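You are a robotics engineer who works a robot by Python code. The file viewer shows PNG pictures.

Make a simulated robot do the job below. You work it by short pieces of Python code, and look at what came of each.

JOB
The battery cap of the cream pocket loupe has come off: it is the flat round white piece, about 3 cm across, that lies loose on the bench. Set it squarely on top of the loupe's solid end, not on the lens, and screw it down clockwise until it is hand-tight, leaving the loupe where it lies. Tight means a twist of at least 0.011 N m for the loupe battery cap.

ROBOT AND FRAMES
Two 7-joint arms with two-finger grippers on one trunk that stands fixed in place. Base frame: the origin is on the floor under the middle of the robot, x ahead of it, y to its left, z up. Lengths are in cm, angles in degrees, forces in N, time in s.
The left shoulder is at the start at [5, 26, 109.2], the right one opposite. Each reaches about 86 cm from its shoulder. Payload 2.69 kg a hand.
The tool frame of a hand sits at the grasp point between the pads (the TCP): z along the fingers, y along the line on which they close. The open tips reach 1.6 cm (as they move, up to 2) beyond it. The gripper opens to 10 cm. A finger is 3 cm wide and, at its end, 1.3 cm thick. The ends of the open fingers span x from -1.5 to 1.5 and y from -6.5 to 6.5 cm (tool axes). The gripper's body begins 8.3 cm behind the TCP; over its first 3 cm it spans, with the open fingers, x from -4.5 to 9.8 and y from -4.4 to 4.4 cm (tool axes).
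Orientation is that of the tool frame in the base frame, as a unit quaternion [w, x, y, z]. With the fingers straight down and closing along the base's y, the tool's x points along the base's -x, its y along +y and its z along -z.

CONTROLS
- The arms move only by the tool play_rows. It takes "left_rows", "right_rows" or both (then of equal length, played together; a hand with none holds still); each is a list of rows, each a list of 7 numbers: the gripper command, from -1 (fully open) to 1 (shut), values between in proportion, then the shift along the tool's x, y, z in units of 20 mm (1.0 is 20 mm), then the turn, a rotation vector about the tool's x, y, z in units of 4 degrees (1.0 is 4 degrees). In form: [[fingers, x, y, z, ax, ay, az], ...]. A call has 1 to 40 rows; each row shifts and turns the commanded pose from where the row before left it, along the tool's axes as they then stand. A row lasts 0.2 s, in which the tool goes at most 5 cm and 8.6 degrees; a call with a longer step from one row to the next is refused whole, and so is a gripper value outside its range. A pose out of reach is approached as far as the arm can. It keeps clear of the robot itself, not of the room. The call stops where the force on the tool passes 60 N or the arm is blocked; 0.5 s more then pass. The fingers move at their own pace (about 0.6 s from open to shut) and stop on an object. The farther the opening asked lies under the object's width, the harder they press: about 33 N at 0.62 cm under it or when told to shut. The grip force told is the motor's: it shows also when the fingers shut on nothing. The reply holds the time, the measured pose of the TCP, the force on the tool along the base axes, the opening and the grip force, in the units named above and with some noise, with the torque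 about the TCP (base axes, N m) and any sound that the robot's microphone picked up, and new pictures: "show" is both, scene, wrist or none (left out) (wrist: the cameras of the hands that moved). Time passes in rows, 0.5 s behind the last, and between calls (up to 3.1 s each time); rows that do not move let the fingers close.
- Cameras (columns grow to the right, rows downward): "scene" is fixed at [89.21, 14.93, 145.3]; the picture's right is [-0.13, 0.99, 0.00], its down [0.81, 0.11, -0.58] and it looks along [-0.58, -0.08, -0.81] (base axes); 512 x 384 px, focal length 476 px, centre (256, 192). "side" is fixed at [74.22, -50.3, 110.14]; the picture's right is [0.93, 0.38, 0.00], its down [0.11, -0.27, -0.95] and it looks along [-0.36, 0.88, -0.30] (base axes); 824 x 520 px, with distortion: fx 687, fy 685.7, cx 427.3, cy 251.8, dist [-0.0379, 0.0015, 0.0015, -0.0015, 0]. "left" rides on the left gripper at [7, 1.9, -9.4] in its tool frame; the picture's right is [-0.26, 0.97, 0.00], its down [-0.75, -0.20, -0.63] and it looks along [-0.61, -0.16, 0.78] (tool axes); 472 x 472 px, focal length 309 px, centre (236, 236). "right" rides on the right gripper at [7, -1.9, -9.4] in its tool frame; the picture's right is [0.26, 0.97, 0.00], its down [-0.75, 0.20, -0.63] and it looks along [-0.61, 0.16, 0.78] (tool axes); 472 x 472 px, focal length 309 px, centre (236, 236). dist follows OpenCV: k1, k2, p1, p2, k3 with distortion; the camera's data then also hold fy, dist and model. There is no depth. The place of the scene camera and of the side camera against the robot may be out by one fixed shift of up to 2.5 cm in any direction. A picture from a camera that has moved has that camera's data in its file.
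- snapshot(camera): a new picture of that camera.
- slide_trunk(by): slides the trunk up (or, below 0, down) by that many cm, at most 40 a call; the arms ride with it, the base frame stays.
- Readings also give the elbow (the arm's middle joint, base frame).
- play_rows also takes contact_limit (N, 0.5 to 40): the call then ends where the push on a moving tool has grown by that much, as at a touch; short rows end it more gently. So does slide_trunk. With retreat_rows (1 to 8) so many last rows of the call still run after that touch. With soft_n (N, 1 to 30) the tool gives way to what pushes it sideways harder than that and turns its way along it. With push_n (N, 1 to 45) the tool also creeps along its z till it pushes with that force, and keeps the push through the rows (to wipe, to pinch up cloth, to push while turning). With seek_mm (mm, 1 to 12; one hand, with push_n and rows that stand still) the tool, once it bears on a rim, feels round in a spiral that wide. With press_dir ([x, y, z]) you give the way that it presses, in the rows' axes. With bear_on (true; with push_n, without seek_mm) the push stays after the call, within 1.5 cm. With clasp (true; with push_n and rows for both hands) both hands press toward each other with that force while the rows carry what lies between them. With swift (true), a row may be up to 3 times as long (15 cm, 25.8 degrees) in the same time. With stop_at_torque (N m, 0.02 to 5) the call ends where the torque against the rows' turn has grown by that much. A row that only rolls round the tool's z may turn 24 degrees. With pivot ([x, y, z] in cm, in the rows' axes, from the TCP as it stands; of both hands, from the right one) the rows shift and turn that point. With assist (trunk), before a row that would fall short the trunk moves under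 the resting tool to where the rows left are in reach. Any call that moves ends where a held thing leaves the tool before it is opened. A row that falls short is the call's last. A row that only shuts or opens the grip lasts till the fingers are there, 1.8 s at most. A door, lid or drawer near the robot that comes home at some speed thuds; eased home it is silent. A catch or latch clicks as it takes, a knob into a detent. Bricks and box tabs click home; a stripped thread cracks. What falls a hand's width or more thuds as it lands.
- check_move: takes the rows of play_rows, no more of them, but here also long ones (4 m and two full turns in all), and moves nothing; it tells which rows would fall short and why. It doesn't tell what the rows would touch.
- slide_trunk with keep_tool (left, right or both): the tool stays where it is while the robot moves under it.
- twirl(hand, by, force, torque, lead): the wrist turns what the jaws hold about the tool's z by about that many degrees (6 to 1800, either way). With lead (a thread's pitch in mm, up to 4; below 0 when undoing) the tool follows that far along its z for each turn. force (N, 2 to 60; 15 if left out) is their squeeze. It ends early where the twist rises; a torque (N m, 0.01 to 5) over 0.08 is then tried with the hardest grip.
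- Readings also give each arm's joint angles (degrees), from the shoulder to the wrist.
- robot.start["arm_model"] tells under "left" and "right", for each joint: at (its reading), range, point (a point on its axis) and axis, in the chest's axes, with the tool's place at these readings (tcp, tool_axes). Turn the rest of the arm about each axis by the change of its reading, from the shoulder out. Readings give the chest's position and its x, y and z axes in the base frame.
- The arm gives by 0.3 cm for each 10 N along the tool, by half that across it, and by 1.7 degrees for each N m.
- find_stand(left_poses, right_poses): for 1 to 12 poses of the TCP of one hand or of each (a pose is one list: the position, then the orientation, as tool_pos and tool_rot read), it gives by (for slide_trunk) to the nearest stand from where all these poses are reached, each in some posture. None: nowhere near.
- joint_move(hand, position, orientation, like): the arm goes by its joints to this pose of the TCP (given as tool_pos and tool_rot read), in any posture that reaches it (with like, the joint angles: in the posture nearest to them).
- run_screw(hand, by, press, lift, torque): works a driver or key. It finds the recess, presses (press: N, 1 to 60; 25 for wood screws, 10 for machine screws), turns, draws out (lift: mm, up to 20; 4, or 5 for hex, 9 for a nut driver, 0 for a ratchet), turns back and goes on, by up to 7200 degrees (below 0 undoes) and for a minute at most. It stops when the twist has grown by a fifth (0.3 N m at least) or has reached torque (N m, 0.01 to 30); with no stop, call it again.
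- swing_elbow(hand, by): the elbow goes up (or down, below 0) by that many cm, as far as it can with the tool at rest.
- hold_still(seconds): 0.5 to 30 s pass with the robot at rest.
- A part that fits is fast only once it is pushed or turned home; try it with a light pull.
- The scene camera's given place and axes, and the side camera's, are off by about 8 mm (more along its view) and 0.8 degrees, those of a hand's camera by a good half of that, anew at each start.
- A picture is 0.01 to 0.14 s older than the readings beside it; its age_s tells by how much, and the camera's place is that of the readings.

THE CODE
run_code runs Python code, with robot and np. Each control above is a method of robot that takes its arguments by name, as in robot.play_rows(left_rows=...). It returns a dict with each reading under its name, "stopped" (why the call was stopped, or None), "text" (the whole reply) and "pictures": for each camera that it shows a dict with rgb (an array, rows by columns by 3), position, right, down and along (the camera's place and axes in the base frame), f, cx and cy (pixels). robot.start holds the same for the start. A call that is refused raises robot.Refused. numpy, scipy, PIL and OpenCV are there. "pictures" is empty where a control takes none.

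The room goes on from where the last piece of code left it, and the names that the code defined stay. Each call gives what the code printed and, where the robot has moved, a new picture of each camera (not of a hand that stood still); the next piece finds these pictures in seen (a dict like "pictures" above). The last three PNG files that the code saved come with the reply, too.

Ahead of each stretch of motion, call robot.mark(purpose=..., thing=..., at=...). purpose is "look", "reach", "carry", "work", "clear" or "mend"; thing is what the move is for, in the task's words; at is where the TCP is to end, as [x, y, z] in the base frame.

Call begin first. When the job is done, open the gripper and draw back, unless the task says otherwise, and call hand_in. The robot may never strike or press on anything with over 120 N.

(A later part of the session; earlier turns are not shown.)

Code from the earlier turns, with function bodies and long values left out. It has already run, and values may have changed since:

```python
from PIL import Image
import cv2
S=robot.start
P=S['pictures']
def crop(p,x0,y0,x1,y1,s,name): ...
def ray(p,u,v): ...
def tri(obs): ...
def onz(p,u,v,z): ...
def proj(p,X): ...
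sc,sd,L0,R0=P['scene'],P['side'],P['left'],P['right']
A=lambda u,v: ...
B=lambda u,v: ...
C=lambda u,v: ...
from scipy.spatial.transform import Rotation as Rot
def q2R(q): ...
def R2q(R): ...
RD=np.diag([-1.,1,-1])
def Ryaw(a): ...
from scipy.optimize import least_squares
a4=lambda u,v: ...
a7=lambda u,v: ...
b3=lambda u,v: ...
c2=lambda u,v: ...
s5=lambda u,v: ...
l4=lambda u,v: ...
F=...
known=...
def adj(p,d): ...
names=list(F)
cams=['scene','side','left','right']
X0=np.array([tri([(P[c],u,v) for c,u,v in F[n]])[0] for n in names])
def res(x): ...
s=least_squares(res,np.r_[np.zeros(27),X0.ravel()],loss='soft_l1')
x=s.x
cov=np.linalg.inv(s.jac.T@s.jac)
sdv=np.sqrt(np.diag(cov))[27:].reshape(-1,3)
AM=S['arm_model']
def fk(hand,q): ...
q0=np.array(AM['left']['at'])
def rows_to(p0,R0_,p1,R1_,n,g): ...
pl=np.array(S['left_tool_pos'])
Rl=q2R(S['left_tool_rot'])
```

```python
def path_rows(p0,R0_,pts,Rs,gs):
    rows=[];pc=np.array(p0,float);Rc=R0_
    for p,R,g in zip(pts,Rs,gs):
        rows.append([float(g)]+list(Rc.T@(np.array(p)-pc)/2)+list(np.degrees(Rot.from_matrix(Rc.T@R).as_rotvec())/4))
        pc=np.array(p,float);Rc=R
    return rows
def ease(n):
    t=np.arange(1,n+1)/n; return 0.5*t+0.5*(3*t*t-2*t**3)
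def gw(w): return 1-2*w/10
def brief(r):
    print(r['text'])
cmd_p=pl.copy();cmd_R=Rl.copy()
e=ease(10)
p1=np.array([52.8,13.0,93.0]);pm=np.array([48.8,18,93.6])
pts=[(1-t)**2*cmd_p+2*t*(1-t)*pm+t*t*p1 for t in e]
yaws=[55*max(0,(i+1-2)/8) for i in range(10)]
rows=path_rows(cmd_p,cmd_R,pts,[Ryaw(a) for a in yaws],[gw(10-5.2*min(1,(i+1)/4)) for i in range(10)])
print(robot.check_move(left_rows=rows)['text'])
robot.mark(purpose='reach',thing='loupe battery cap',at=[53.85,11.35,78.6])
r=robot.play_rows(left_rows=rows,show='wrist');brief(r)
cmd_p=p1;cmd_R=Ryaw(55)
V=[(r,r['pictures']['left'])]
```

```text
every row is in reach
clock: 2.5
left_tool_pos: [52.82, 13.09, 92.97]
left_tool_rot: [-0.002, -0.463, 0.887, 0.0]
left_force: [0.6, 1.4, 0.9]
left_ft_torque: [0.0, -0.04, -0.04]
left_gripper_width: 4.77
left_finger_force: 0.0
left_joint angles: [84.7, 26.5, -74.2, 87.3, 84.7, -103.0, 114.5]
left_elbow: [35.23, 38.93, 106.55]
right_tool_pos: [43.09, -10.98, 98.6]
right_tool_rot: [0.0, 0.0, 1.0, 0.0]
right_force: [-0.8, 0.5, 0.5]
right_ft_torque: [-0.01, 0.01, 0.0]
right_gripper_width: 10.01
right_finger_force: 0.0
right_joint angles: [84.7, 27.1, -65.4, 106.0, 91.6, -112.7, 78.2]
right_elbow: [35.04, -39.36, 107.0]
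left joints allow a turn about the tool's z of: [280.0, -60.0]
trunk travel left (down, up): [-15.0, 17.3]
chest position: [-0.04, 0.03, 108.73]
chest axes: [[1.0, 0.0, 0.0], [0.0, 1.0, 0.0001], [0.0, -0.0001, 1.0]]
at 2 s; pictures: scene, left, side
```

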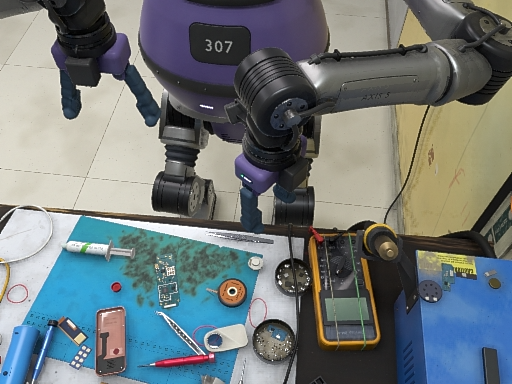

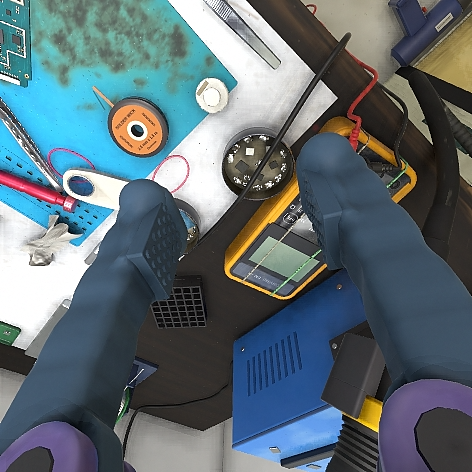

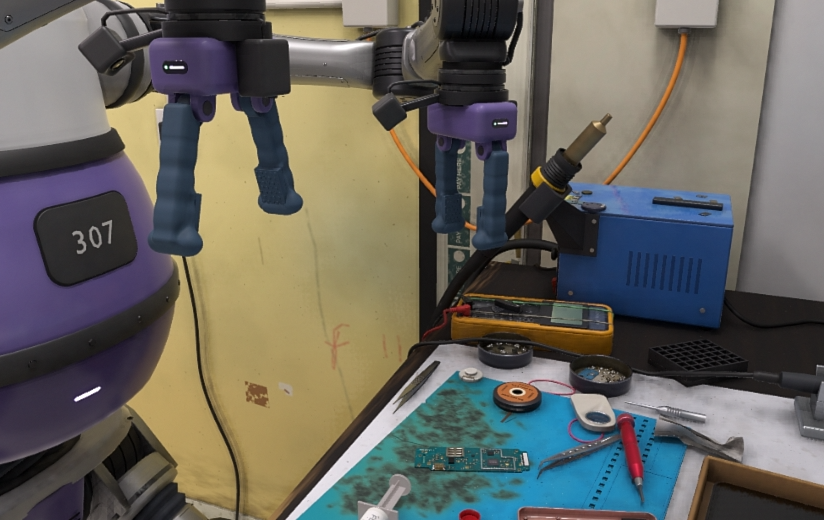

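```python
r=robot.slide_trunk(by=-8);brief(r)
r2=robot.snapshot(camera='left');print(r2.keys())
V.append((r,r2['pictures']['left']))
print({k:v for k,v in V[-1][1].items() if k!='rgb'})
crop(V[0][1],20,40,300,260,4,'a.png')
Image.fromarray(V[1][1]['rgb']).resize((1180,1180),Image.BICUBIC).save('b.png')
```

```text
clock: 4.0
left_tool_pos: [52.75, 13.2, 85.05]
left_tool_rot: [-0.001, -0.461, 0.887, -0.001]
left_force: [-0.2, -0.6, -0.1]
left_ft_torque: [-0.01, -0.02, 0.01]
left_gripper_width: 4.77
left_finger_force: 0.2
left_joint angles: [84.5, 26.6, -74.1, 87.3, 84.5, -103.0, 114.3]
left_elbow: [35.38, 39.31, 98.51]
right_tool_pos: [43.09, -10.99, 90.66]
right_tool_rot: [0.0, 0.0, 1.0, 0.0]
right_force: [-0.4, 0.3, 0.2]
right_ft_torque: [0.01, -0.01, 0.0]
right_gripper_width: 10.01
right_finger_force: 0.1
right_joint angles: [84.5, 27.0, -65.2, 106.1, 91.4, -112.7, 78.2]
right_elbow: [35.11, -39.68, 98.76]
trunk travel left (down, up): [-6.4, 25.8]
chest position: [-0.04, -0.08, 100.74]
chest axes: [[1.0, 0.0, 0.0003], [0.0, 1.0, 0.0], [-0.0003, 0.0, 1.0]]
dict_keys(['stopped', 'text', 'taken', 'pictures'])
{'position': array([47.12,  8.54, 94.62]), 'right': array([-0.6423,  0.7665, -0.0044]), 'down': array([0.5948, 0.5019, 0.628 ]), 'along': array([ 0.4835,  0.4008, -0.7783]), 'f': 309.1, 'cx': 236.0, 'cy': 236.0, 'age_s': 0.082}
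at 4 s; pictures: scene, right, left, side, a.png, b.png
```

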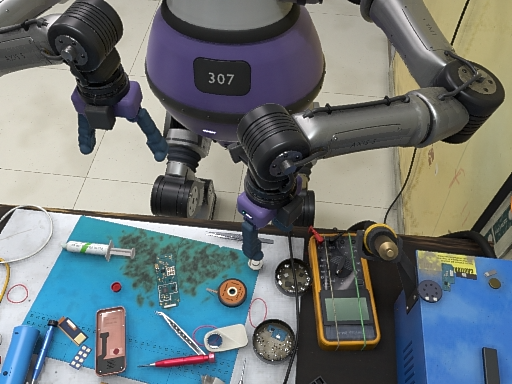

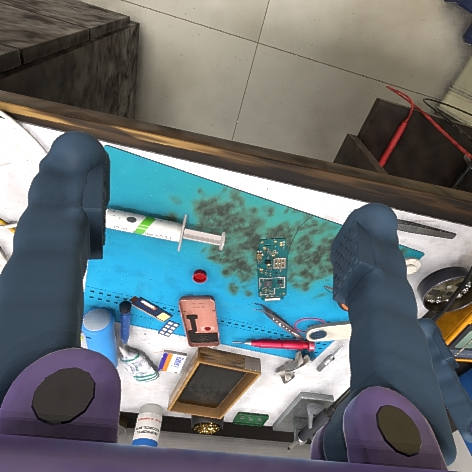

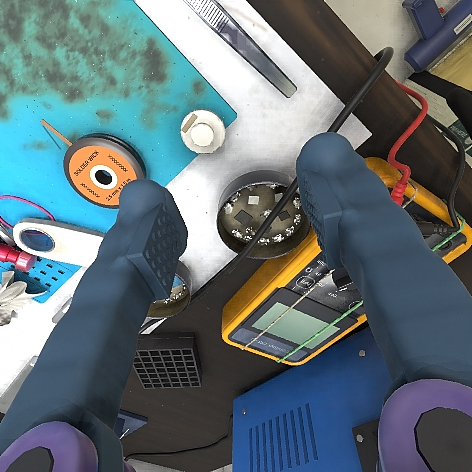

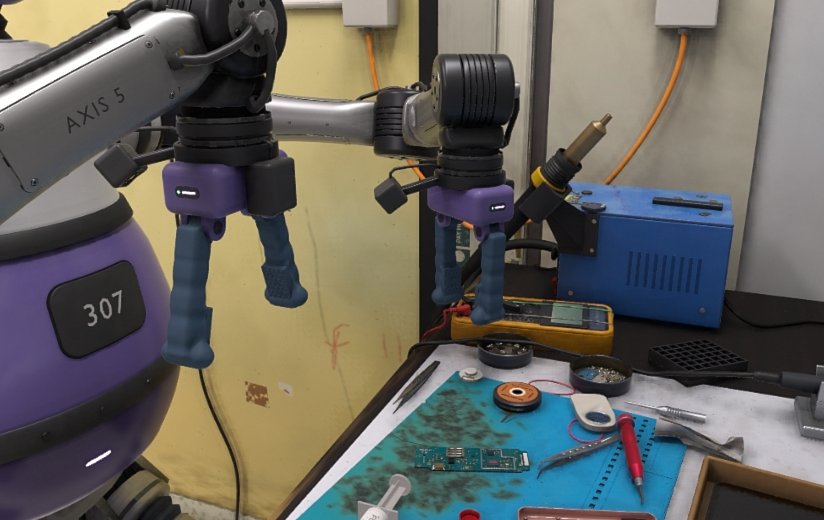

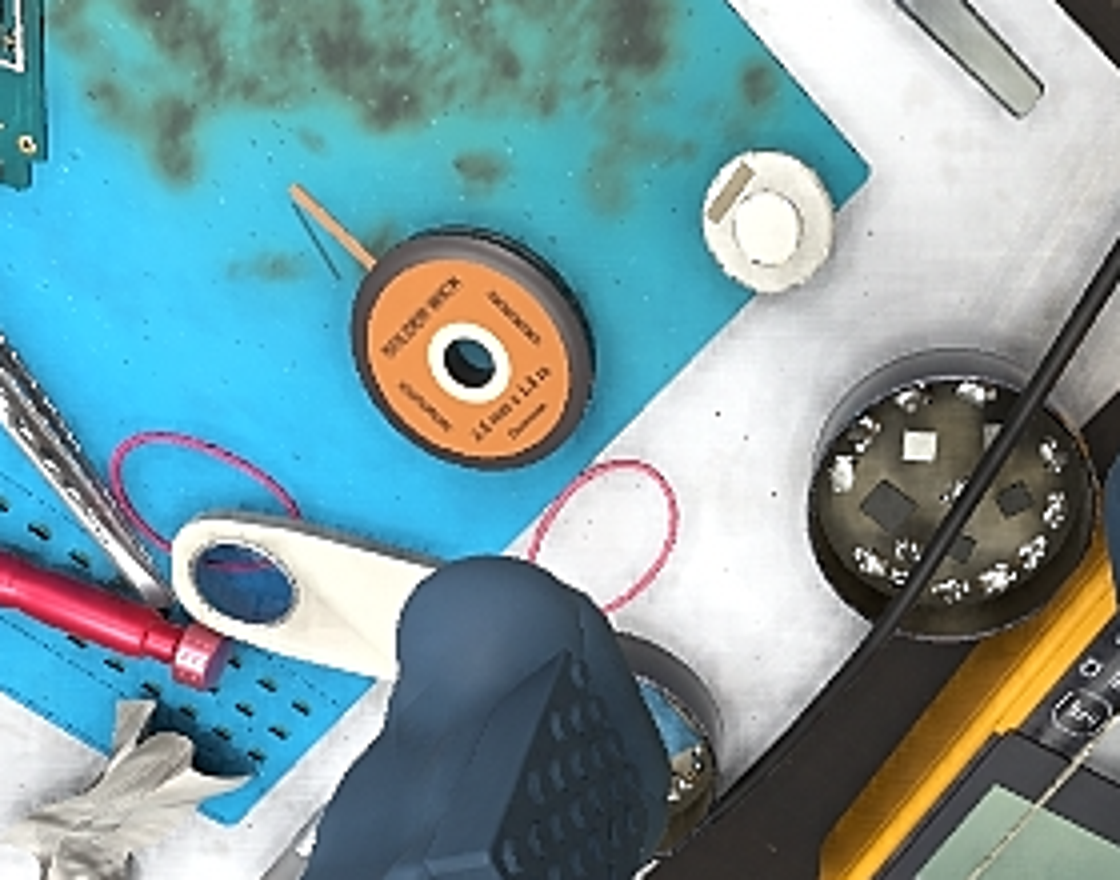

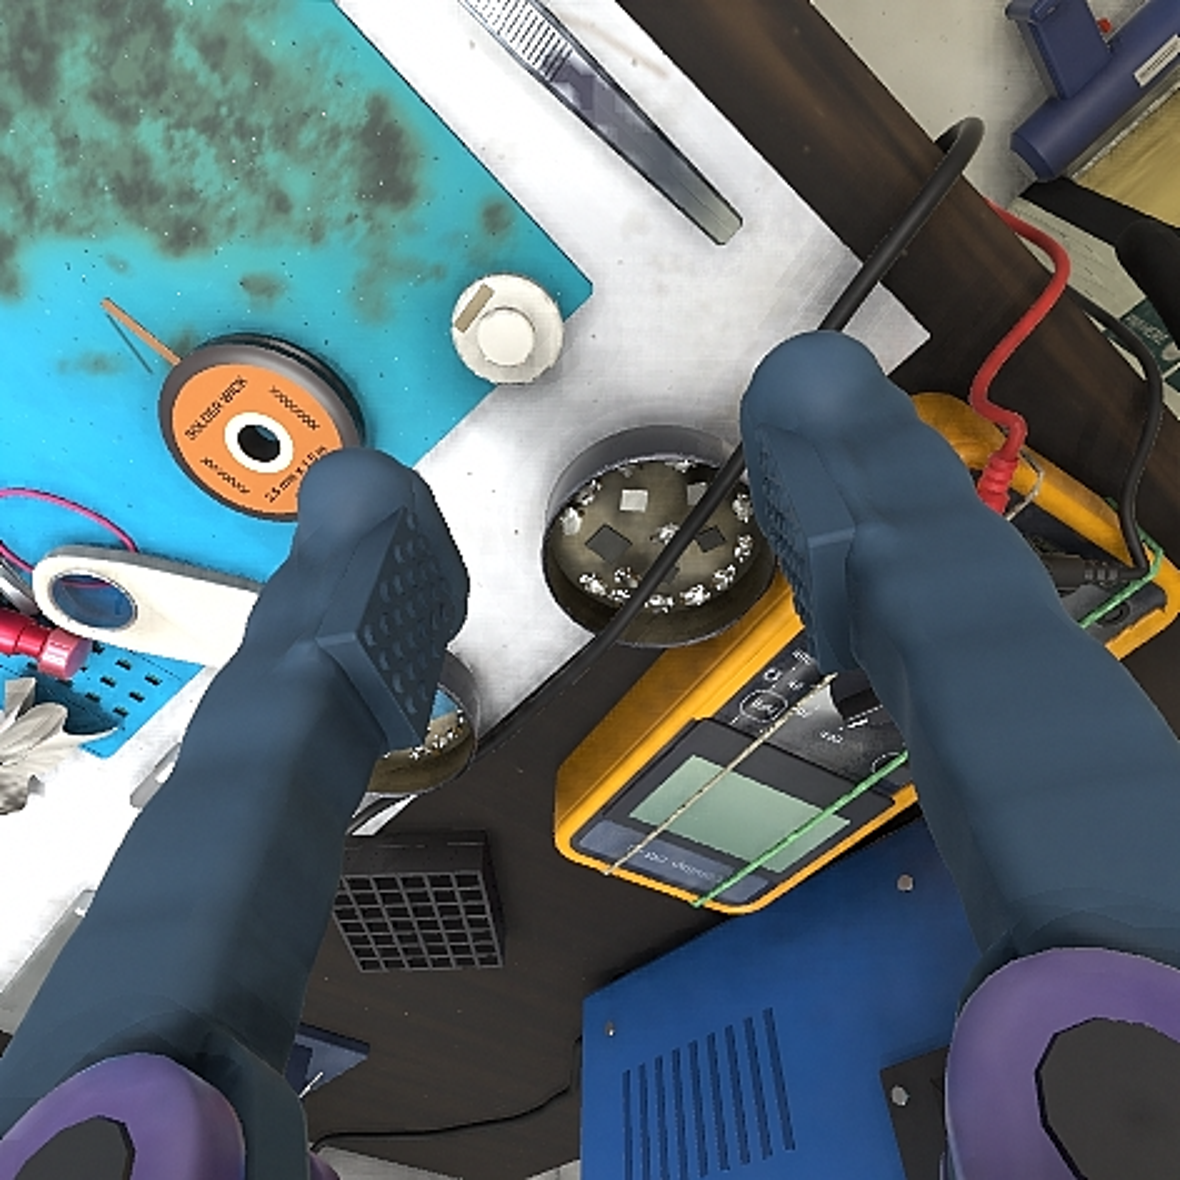

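```python
views={'scene':('scene',sc,None),'side':('side',sd,None),'left':('L',L0,Rl),'right':('R',R0,q2R(S['right_tool_rot']))}
def addview(name,rd,p,hand='left'): views[name]=('L' if hand=='left' else 'R',p,q2R(rd[hand+'_tool_rot']))
addview('v0',*V[0]);addview('v1',*V[1])
v0=lambda u,v:('v0',20+u/4,40+v/4); v1=lambda u,v:('v1',u/2.5,v/2.5)
for n,o in dict(boss=[v0(767,229),v1(506,338)],matNR=[v0(869,171),v1(592,292)],tweez=[v0(1033,106),v1(733,235)],wick=[v0(294,189),v1(106,302)],
   spool=[v0(467,361),v1(259,441)],lens=[v0(244,581),v1(91,601)],matFR=[v0(228,826),v1(107,757)],
   spot1=[v0(478,167),v1(262,288),a7(314,325),s5(218,371)],spot2=[v0(756,85),v1(495,216),a7(476,168),l4(196,210)]).items(): F.setdefault(n,[]).extend(o)
def camsof(x):
    sh=x[:3];D=x[3:27].reshape(4,6);cs={}
    hv=[k for k,v in views.items() if v[2] is not None]
    for k,(t,p,Rt) in views.items():
        if t=='scene':d=D[0]+np.r_[sh,0,0,0]
        elif t=='side':d=D[1]+np.r_[sh,0,0,0]
        else:
            dd=D[2] if t=='L' else D[3];d=np.r_[Rt@dd[:3],Rt@dd[3:]]+x[27+6*hv.index(k):33+6*hv.index(k)]
        cs[k]=adj(p,d)
    return cs
def BA(show=True):
    global CS,PT,XB
    names=list(F);nh=sum(v[2] is not None for v in views.values());o=27+6*nh
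    X0=np.array([tri([(views[c][1],u,v) for c,u,v in F[n]])[0] for n in names])
    def res(x):
        D=x[3:27].reshape(4,6);cs=camsof(x);X=x[o:].reshape(-1,3)
        r=[x[:3]/1.3,(D[:2]/0.5).ravel(),(D[2:]/0.28).ravel(),(x[27:o].reshape(-1,6)/[.05,.05,.05,.1,.1,.1]).ravel()]
        for n,Xn in zip(names,X):
            for c,u,v in F[n]: r.append((proj(cs[c],Xn)-[u,v])/0.6)
        for n,(Xn,ob) in known.items():
            for c,u,v in ob: r.append((proj(cs[c],Xn)-[u,v])/2.0)
        return np.concatenate(r)
    s=least_squares(res,np.r_[np.zeros(o),X0.ravel()],loss='soft_l1')
    x=s.x;XB=x;CS=camsof(x);PT=dict(zip(names,x[o:].reshape(-1,3)))
    cov=np.linalg.inv(s.jac.T@s.jac);sdv=np.sqrt(np.diag(cov))[o:].reshape(-1,3)
    print(s.cost,x[:3].round(2));print(x[3:27].reshape(4,6).round(2))
    for n,e in zip(names,sdv):
        print(n,PT[n].round(2),e.round(2),[(c,round(float(np.linalg.norm(proj(CS[c],PT[n])-[u,v])),1)) for c,u,v in F[n]])
BA()
crop(V[1][1],170,98,240,168,14,'a.png')
```

```text
65.02251572200106 [-0.61  1.07  0.68]
[[ 0.49  0.1   0.93 -0.11 -0.19 -0.23]
 [-0.85  0.02 -0.49 -0.02 -0.99 -0.55]
 [-0.71 -0.37  0.54  0.08  0.24 -0.25]
 [ 0.07  0.21 -0.1  -0.27 -0.08 -0.15]]
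matNL [ 48.37 -19.87  76.75] [0.17 0.2  0.28] [('scene', 0.7), ('right', 0.3)]
matNR [52.1  12.39 76.59] [0.1  0.11 0.18] [('scene', 0.3), ('side', 0.2), ('left', 0.4), ('v0', 0.9), ('v1', 0.6)]
red [60.87 -9.78 77.5 ] [0.14 0.14 0.2 ] [('scene', 0.5), ('right', 1.6), ('side', 0.3)]
notch [51.3   5.23 76.44] [0.16 0.13 0.18] [('scene', 0.5), ('right', 1.7), ('side', 1.4)]
sim [56.99 -2.05 76.94] [0.12 0.13 0.18] [('scene', 0.4), ('right', 0.2), ('side', 0.2)]
lens [67.38  7.04 77.55] [0.13 0.11 0.21] [('scene', 0.6), ('side', 1.2), ('right', 0.6), ('v0', 0.6), ('v1', 0.5)]
matFR [75.39  9.7  76.64] [0.18 0.11 0.23] [('right', 0.1), ('side', 13.9), ('left', 0.8), ('v0', 0.7), ('v1', 0.5)]
tweez [49.3  13.93 76.47] [0.11 0.11 0.18] [('scene', 0.4), ('right', 0.4), ('side', 0.6), ('left', 1.0), ('v0', 0.4), ('v1', 0.3)]
sdtip [72.33 -3.17 77.14] [0.16 0.14 0.23] [('scene', 0.4), ('right', 0.7), ('side', 0.3)]
probe [69.29 11.87 77.06] [0.13 0.12 0.22] [('scene', 0.3), ('side', 0.2), ('right', 0.9), ('left', 0.5)]
wick [59.24  4.29 76.81] [0.11 0.11 0.19] [('scene', 0.3), ('side', 0.1), ('right', 0.5), ('left', 0.3), ('v0', 0.3), ('v1', 0.3)]
conn [62.71 -0.79 76.96] [0.13 0.12 0.2 ] [('scene', 0.3), ('right', 0.1), ('side', 0.2), ('left', 0.1)]
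boss [53.89 11.42 77.44] [0.1  0.11 0.18] [('scene', 0.3), ('side', 0.5), ('left', 1.1), ('v0', 0.1), ('v1', 0.1)]
spool [59.55  8.42 77.79] [0.11 0.1  0.19] [('scene', 0.3), ('side', 0.4), ('v0', 0.4), ('v1', 0.5)]
c1 [64.42 10.7  77.42] [0.12 0.14 0.22] [('scene', 0.0), ('side', 0.0)]
c2 [67.32 11.84 77.39] [0.14 0.14 0.24] [('scene', 0.9), ('side', 0.4)]
tin2 [66.4  15.73 78.15] [0.13 0.14 0.24] [('scene', 0.1), ('side', 0.1)]
reddot [70.5  -7.   76.89] [0.17 0.16 0.24] [('scene', 0.3), ('right', 0.3)]
spot1 [56.74  6.77 76.71] [0.11 0.11 0.19] [('v0', 0.6), ('v1', 0.3), ('scene', 0.2), ('side', 0.3)]
spot2 [52.25  9.85 76.67] [0.11 0.11 0.2 ] [('v0', 0.5), ('v1', 0.3), ('scene', 0.4), ('left', 0.1)]
at 4 s; pictures: a.png
```

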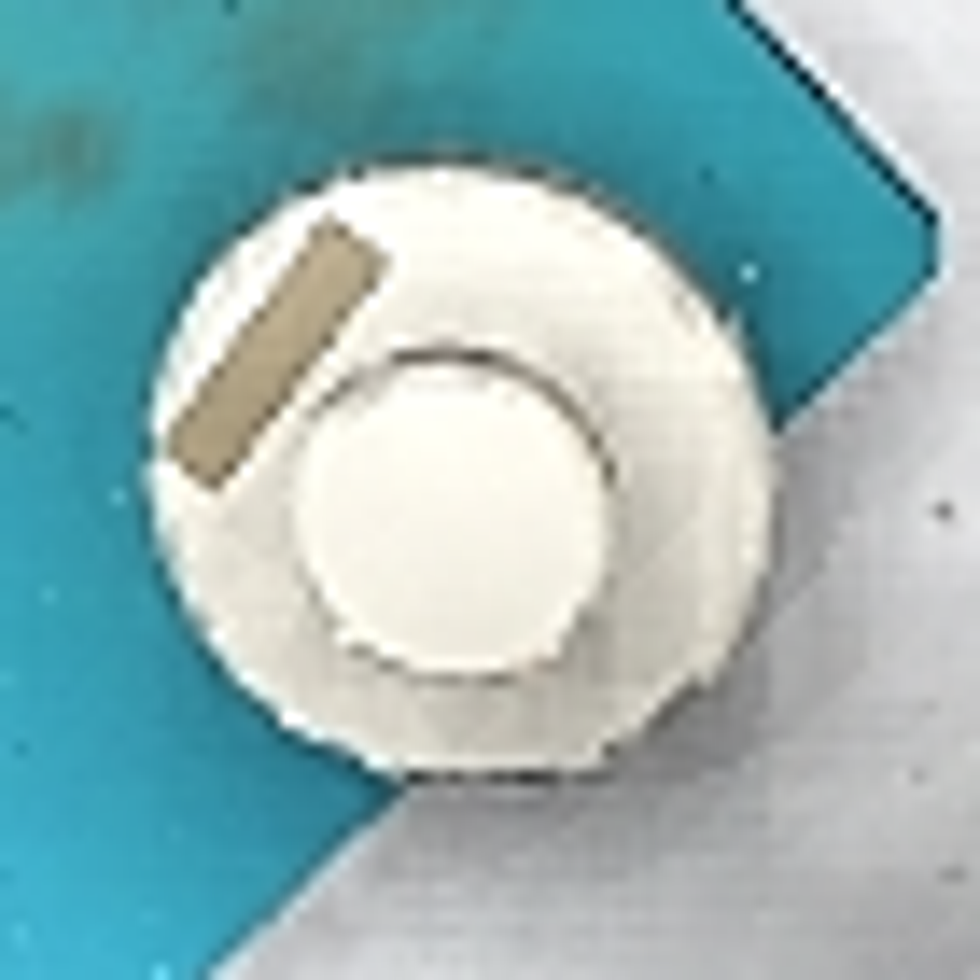

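```python
F['matFR']=[o for o in F['matFR'] if o[0]!='side']
cmd_p=np.array([52.8,13.1,85.02])
def go(p1,yaw1,n,w0,w1=None,via=None,**kw):
    global cmd_p,cmd_R
    p1=np.array(p1,float);R1_=Ryaw(yaw1) if np.isscalar(yaw1) else yaw1
    e=ease(n);w1=w0 if w1 is None else w1
    pm=(cmd_p+p1)/2 if via is None else np.array(via,float)
    pts=[(1-t)**2*cmd_p+2*t*(1-t)*pm+t*t*p1 for t in e]
    rv=Rot.from_matrix(cmd_R.T@R1_).as_rotvec()
    Rs=[cmd_R@Rot.from_rotvec(rv*t).as_matrix() for t in e]
    rows=path_rows(cmd_p,cmd_R,pts,Rs,[gw(w1)]*n)
    r=robot.play_rows(left_rows=rows,**kw)
    cmd_p=p1;cmd_R=R1_
    return r
def short(r):
    print({k:r[k] for k in r if k.startswith('left') or k in('stopped','clock','chest position')})
    for l in r['text'].split('\n'):
        if not l.startswith(('left_','right_','clock','chest','trunk')):print(l)
r=go([53.87,11.40,80.6],90,7,3.8,via=[53.8,11.5,84],show='both');short(r)
V.append((r,r['pictures']['left']));addview('v2',*V[-1])
Image.fromarray(V[-1][1]['rgb']).resize((1180,1180),Image.BICUBIC).save('a.png')
crop(r['pictures']['side'],420,300,530,400,10,'b.png')
```

```text
{'stopped': None, 'clock': 5.9, 'left_tool_pos': [54.02, 11.35, 80.48], 'left_tool_rot': [0.0, -0.707, 0.708, -0.001], 'left_force': [-0.4, 0.5, 0.1], 'left_ft_torque': [0.03, 0.02, -0.02], 'left_gripper_width': 3.77, 'left_finger_force': 0.0, 'left_joint angles': [79.6, 23.3, -74.4, 83.8, 79.1, -100.0, 148.2], 'left_elbow': [35.65, 37.46, 95.59], "left joints allow a turn about the tool's z of": [320.0, -30.0], 'chest position': [-0.02, -0.07, 100.74]}
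left joints allow a turn about the tool's z of: [320.0, -30.0]
Traceback (most recent call last):
  File "code10", line 23, in <module>
    crop(r['pictures']['side'],420,300,530,400,10,'b.png')
         ~~~~~~~~~~~~~^^^^^^^^
KeyError: 'side'
at 6 s; pictures: scene, left, side, a.png
```

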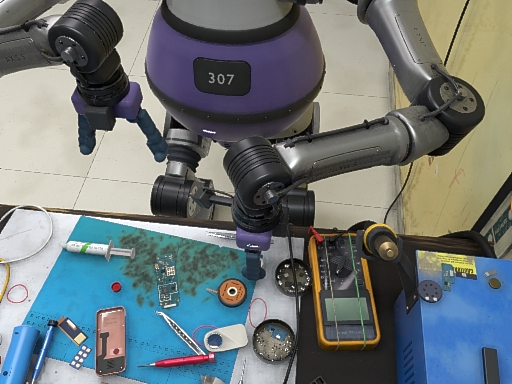

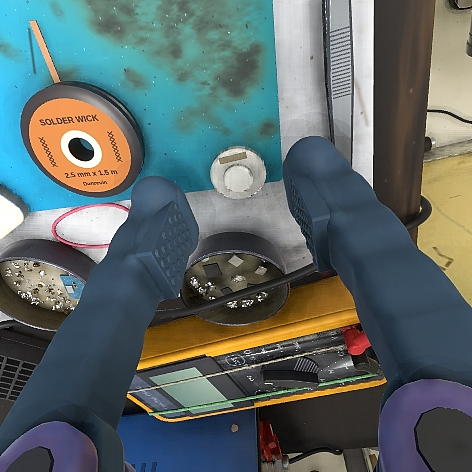

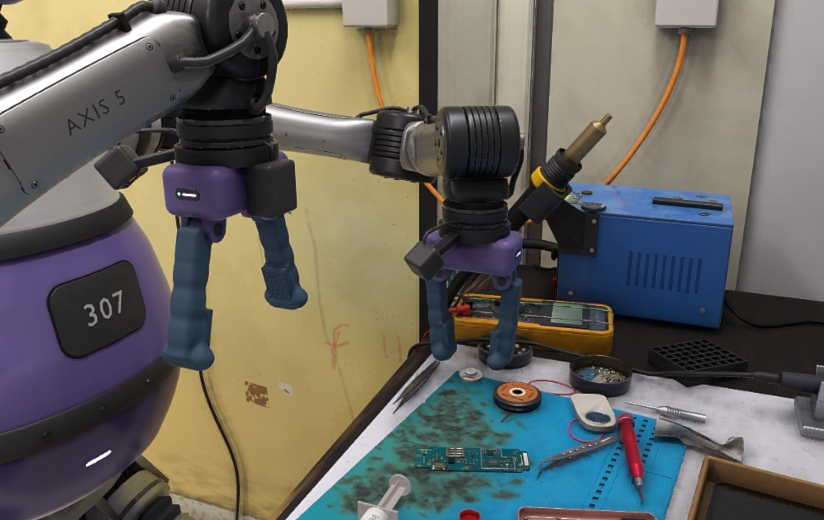

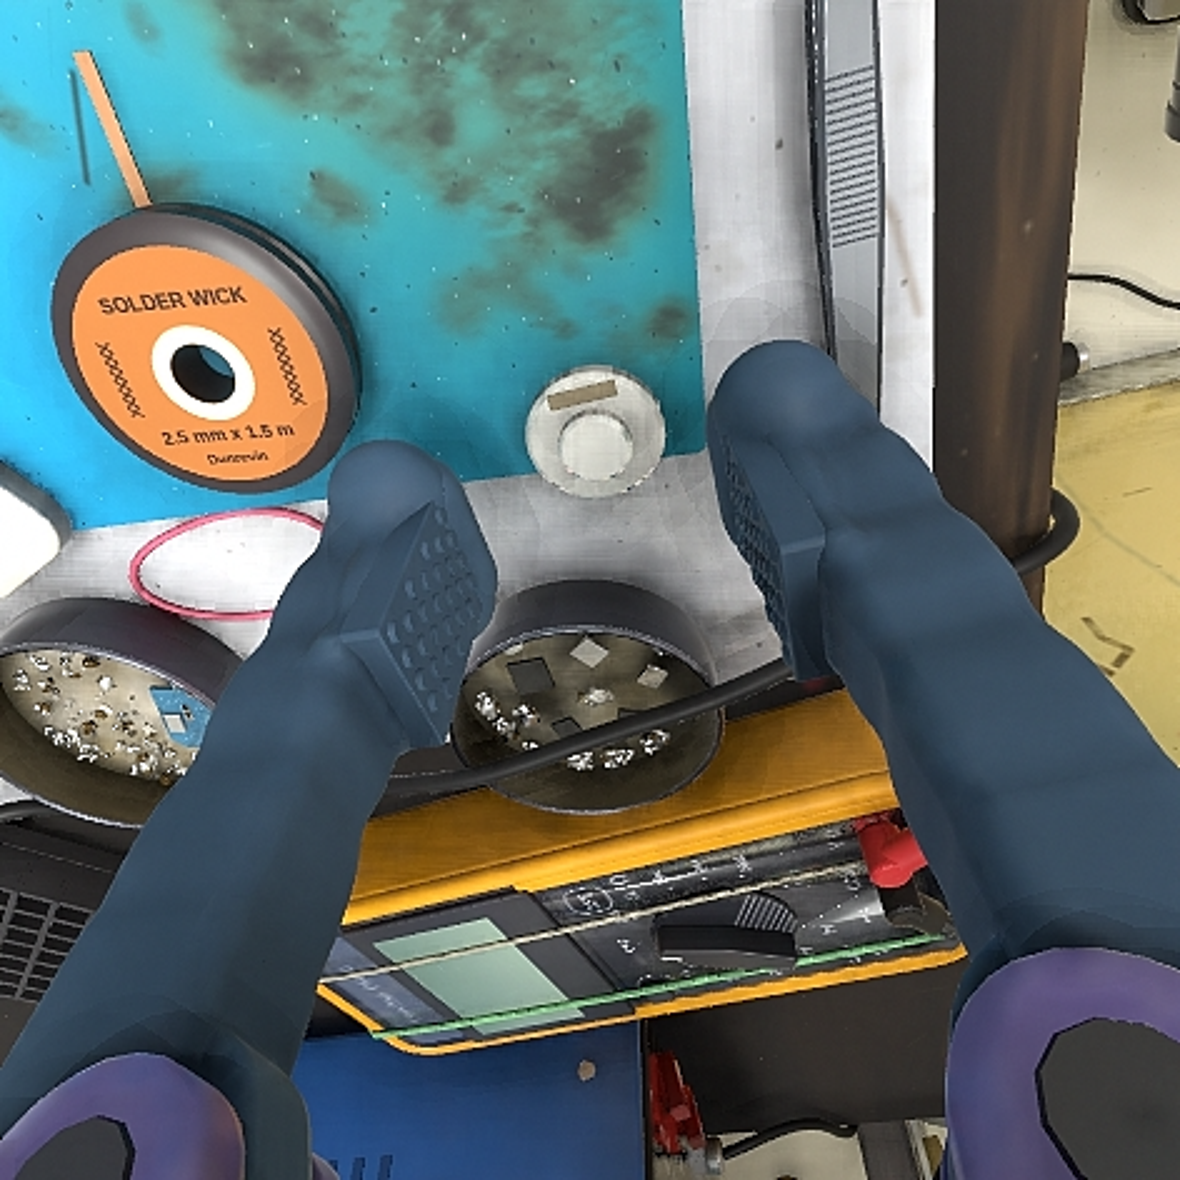

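```python
v2=lambda u,v:('v2',u/2.5,v/2.5)
for n,o in dict(boss=[v2(596,449)],wick=[v2(82,52)],spool=[v2(203,371)],spot1=[v2(335,195)],spot2=[v2(668,320)],
   tagA=[v2(549,401),('v1',170+190/14,98+468/14),v0(714,220)],tagB=[v2(616,387),('v1',170+360/14,98+238/14),v0(750,167)],
   chip=[v2(590,652),v1(634,500),v0(919,445),l4(538,212)]).items(): F.setdefault(n,[]).extend(o)
BA()
def avg(cam,n=6):
    ps=[robot.snapshot(camera=cam)['pictures'][cam] for i in range(n)]
    p=dict(ps[0]);p['rgb']=np.mean([q['rgb'] for q in ps],0).round().astype(np.uint8);return p
sd2=avg('side')
crop(sd2,420,320,530,400,10,'b.png')
crop(V[2][1],203,138,273,208,14,'a.png')
```

```text
62.25835457159577 [-0.43  0.96  0.59]
[[ 0.49  0.13  1.18 -0.07 -0.16 -0.27]
 [-0.72 -0.01 -0.59  0.   -0.54 -0.55]
 [-0.82 -0.31  0.55  0.21  0.48 -0.24]
 [ 0.11  0.12 -0.13 -0.27 -0.05 -0.1 ]]
matNL [ 48.35 -20.    76.65] [0.16 0.19 0.27] [('scene', 0.7), ('right', 0.3)]
matNR [52.11 12.37 76.53] [0.09 0.09 0.17] [('scene', 0.2), ('side', 0.1), ('left', 0.4), ('v0', 0.9), ('v1', 0.4)]
red [60.91 -9.88 77.39] [0.14 0.13 0.18] [('scene', 0.4), ('right', 1.6), ('side', 0.3)]
notch [51.32  5.18 76.39] [0.15 0.12 0.17] [('scene', 0.5), ('right', 1.4), ('side', 1.5)]
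sim [57.01 -2.12 76.85] [0.11 0.11 0.17] [('scene', 0.4), ('right', 0.2), ('side', 0.2)]
lens [67.46  7.   77.45] [0.12 0.09 0.2 ] [('scene', 0.5), ('side', 0.4), ('right', 0.6), ('v0', 0.5), ('v1', 0.4)]
matFR [75.54  9.68 76.55] [0.18 0.1  0.22] [('right', 0.4), ('left', 0.3), ('v0', 0.4), ('v1', 0.4)]
tweez [49.31 13.91 76.41] [0.09 0.09 0.17] [('scene', 0.4), ('right', 0.5), ('side', 0.5), ('left', 1.3), ('v0', 0.3), ('v1', 0.3)]
sdtip [72.38 -3.28 76.96] [0.15 0.13 0.22] [('scene', 0.3), ('right', 1.2), ('side', 0.3)]
probe [69.36 11.81 76.91] [0.12 0.11 0.21] [('scene', 0.3), ('side', 0.4), ('right', 0.8), ('left', 0.6)]
wick [59.28  4.22 76.71] [0.1  0.09 0.18] [('scene', 0.3), ('side', 0.0), ('right', 0.5), ('left', 0.2), ('v0', 0.6), ('v1', 0.1), ('v2', 0.2)]
conn [62.76 -0.87 76.85] [0.12 0.11 0.19] [('scene', 0.3), ('right', 0.1), ('side', 0.2), ('left', 0.1)]
boss [53.92 11.42 77.38] [0.09 0.09 0.17] [('scene', 0.4), ('side', 0.5), ('left', 1.2), ('v0', 0.0), ('v1', 0.3), ('v2', 0.4)]
spool [59.59  8.38 77.68] [0.09 0.08 0.18] [('scene', 0.3), ('side', 0.3), ('v0', 0.5), ('v1', 0.3), ('v2', 0.2)]
c1 [64.47 10.66 77.27] [0.11 0.13 0.21] [('scene', 0.0), ('side', 0.0)]
c2 [67.37 11.81 77.22] [0.13 0.13 0.22] [('scene', 0.9), ('side', 0.4)]
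tin2 [66.45 15.71 77.99] [0.11 0.13 0.22] [('scene', 0.1), ('side', 0.0)]
reddot [70.57 -7.11 76.78] [0.16 0.14 0.23] [('scene', 0.3), ('right', 0.3)]
spot1 [56.78  6.72 76.61] [0.09 0.09 0.18] [('v0', 0.5), ('v1', 0.6), ('scene', 0.2), ('side', 0.2), ('v2', 0.2)]
spot2 [52.28  9.83 76.6 ] [0.09 0.09 0.18] [('v0', 0.4), ('v1', 0.6), ('scene', 0.3), ('left', 0.2), ('v2', 0.3)]
tagA [54.55 10.56 76.95] [0.09 0.09 0.21] [('v2', 0.2), ('v1', 0.3), ('v0', 0.4)]
tagB [53.35 10.54 77.08] [0.09 0.09 0.2 ] [('v2', 0.1), ('v1', 0.1), ('v0', 0.2)]
chip [55.48 16.81 76.48] [0.09 0.1  0.2 ] [('v2', 0.9), ('v1', 1.5), ('v0', 1.4), ('left', 11.4)]
at 6 s; pictures: b.png, a.png
```

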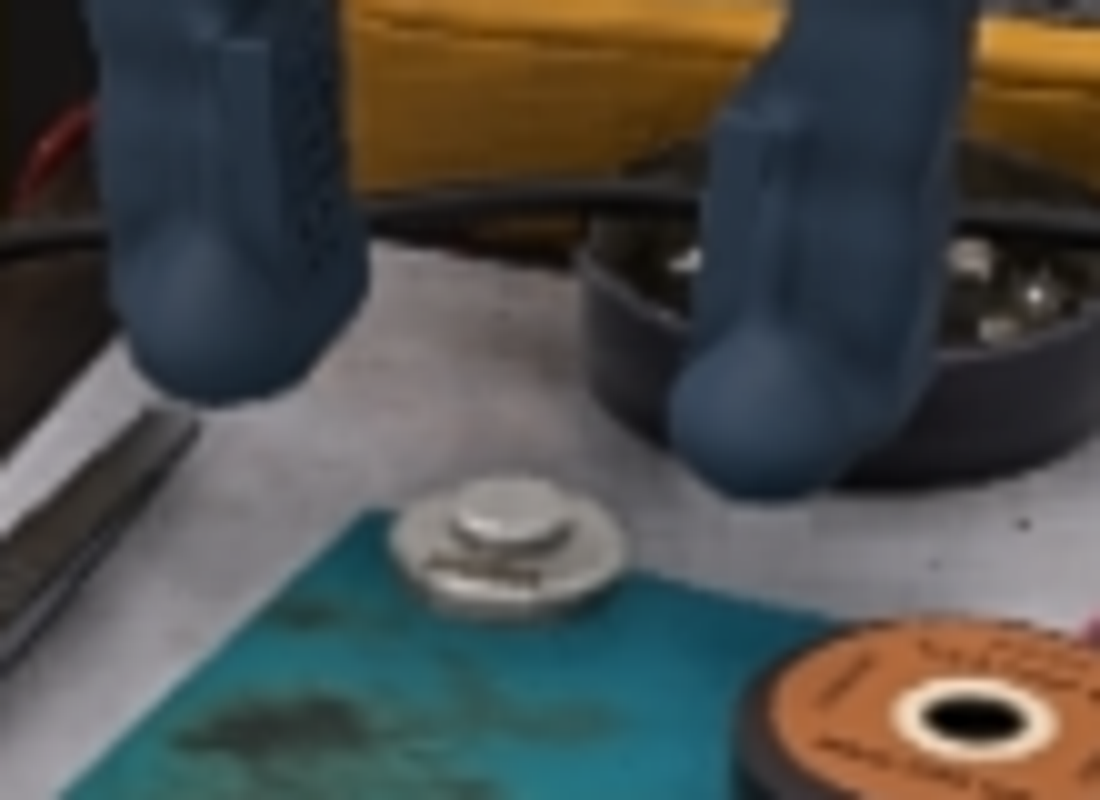

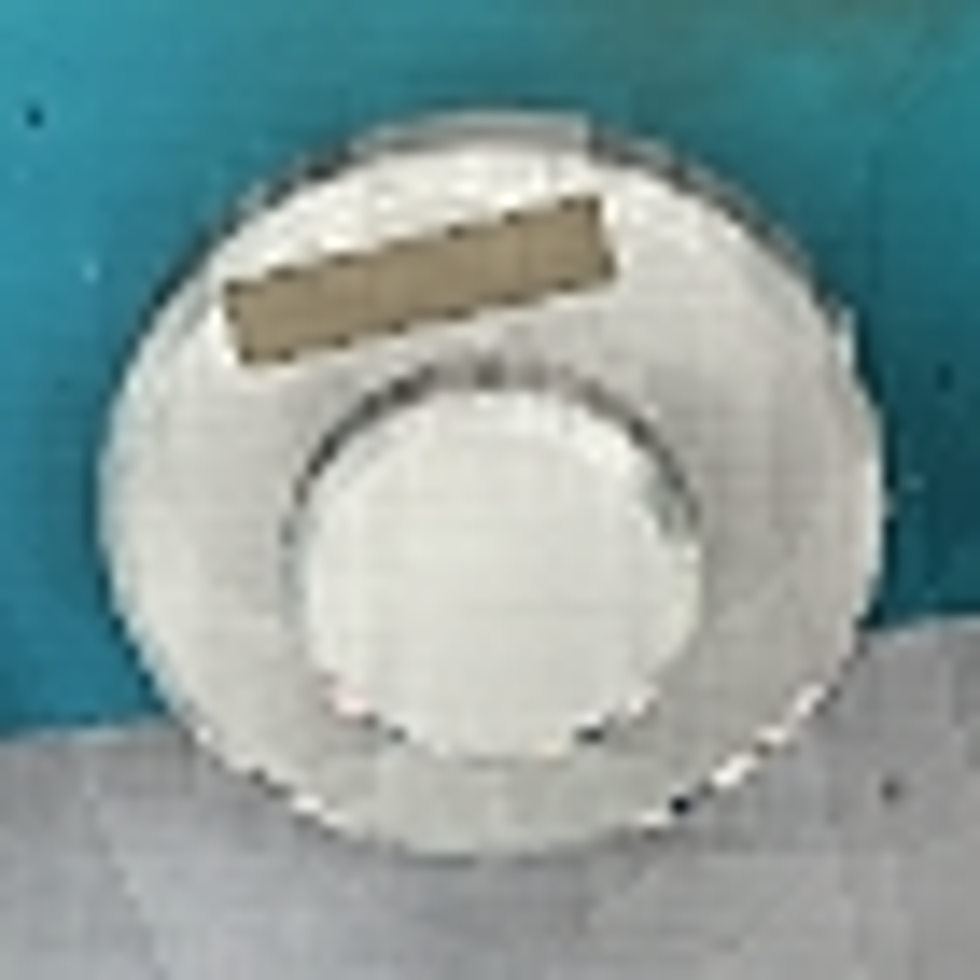

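```python
F['chip']=F['chip'][:3]
c=CS['v2']
rim=[(100,500),(140,650),(250,775),(480,857),(700,795),(840,670),(887,490),(850,345)]
for z in (76.8,76.9,77.0):
    Q=np.array([onz(c,203+u/14,138+v/14,z)[:2] for u,v in rim])
    s=least_squares(lambda x:np.linalg.norm(Q-x[:2],axis=1)-x[2],[54,11.4,1.2]);print(z,s.x.round(2),s.fun.round(2))
rd=V[2][0];pt=np.array(rd['left_tool_pos']);Rt=q2R(rd['left_tool_rot'])
im=cv2.resize(V[2][1]['rgb'],None,fx=4,fy=4,interpolation=cv2.INTER_CUBIC)
im2=cv2.resize(sd2['rgb'][320:400,420:530],None,fx=10,fy=10,interpolation=cv2.INTER_CUBIC)
th=np.linspace(0,2*np.pi,60)
def sphere(img,cam,X,rad,s,o=(0,0)):
    d=X-cam['position'];D=np.linalg.norm(d);d/=D;a=np.cross(d,[0,0,1]);a/=np.linalg.norm(a);b=np.cross(d,a)
    for t in th:
        uv=(proj(cam,X+rad*(a*np.cos(t)+b*np.sin(t)))-o)*s;cv2.circle(img,tuple(uv.round().astype(int).tolist()),1,(255,0,0),-1)
for sy in (-1,1):
    for sx in(-1,1):
        X=pt+Rt@[0.85*sx,sy*2.5,1.35];sphere(im,c,X,0.65,4);sphere(im2,CS['side'],X,0.65,10,(420,320))
Image.fromarray(im[400:1200,400:1500]).save('a.png');Image.fromarray(im2).save('b.png')
```

```text
76.8 [53.96 11.5   1.26] [ 0.   -0.   -0.    0.02 -0.02  0.01 -0.   -0.  ]
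76.9 [53.94 11.45  1.25] [ 0.   -0.   -0.    0.02 -0.02  0.01 -0.   -0.  ]
77.0 [53.93 11.4   1.24] [ 0.   -0.   -0.    0.02 -0.02  0.01 -0.   -0.  ]
at 6 s; pictures: a.png, b.png
```

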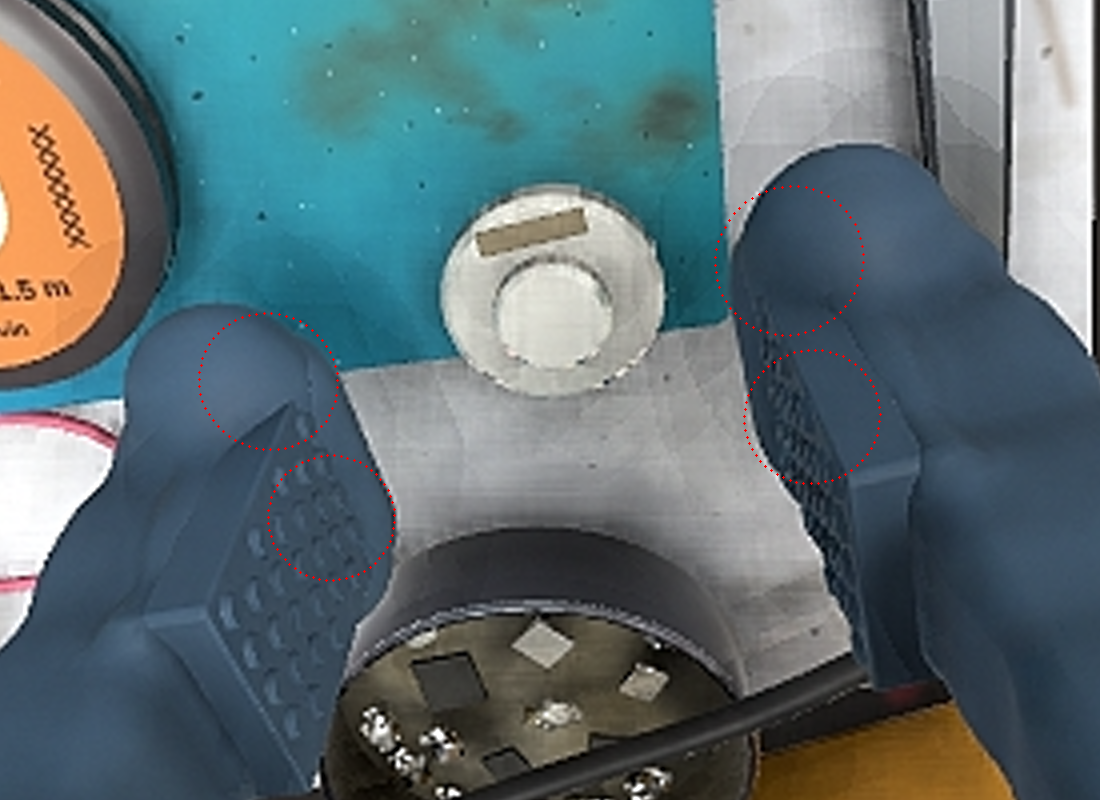

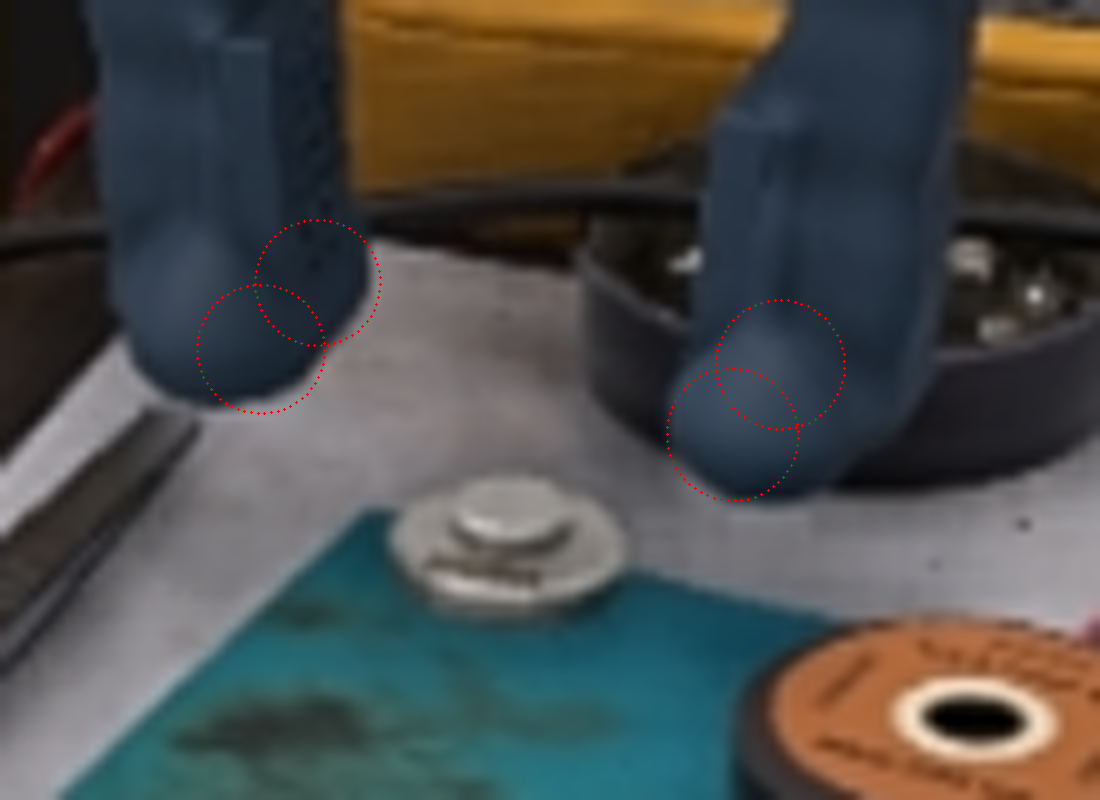

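```python
def step_rows(ds,w,yaws=None):
    rows=[];Rc=cmd_R
    for i,d in enumerate(ds):
        a=0 if yaws is None else yaws[i]
        rows.append([gw(w)]+list(Rc.T@np.array(d,float)/2)+[0,0,-a/4]);Rc=Rc@Rot.from_euler('z',-a,degrees=True).as_matrix()
    return rows
ds=[[-0.04,0.045,-0.45],[-0.04,0.045,-0.45],[0,0,-0.35],[0,0,-0.2],[0,0,-0.1]]+[[0,0,-0.05]]*16
r=robot.play_rows(left_rows=step_rows(ds,3.8),contact_limit=2.5,show='wrist');short(r)
V.append((r,r['pictures']['left']))
Image.fromarray(V[-1][1]['rgb'][100:300,100:380]).resize((1120,800),Image.BICUBIC).save('a.png')
sd3=avg('side',4);crop(sd3,420,320,530,400,10,'b.png')
```

```text
{'stopped': "stopped in row 19 (left hand): the force on the tool changed by as much as was asked; the commanded pose now lies on the row's line, as far along as the tool got", 'clock': 10.2, 'left_tool_pos': [53.78, 11.55, 78.51], 'left_tool_rot': [0.0, -0.706, 0.708, -0.001], 'left_force': [-0.2, 0.4, 0.2], 'left_ft_torque': [0.0, -0.01, -0.03], 'left_gripper_width': 3.77, 'left_finger_force': 0.1, 'left_joint angles': [78.7, 23.9, -76.3, 84.3, 78.7, -97.7, 148.3], 'left_elbow': [35.36, 37.65, 94.98], "left joints allow a turn about the tool's z of": [320.0, -20.0], 'chest position': [-0.02, 0.02, 100.53]}
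left joints allow a turn about the tool's z of: [320.0, -20.0]
stopped in row 19 (left hand): the force on the tool changed by as much as was asked; the commanded pose now lies on the row's line, as far along as the tool got
at 10 s; pictures: scene, left, side, a.png, b.png
```

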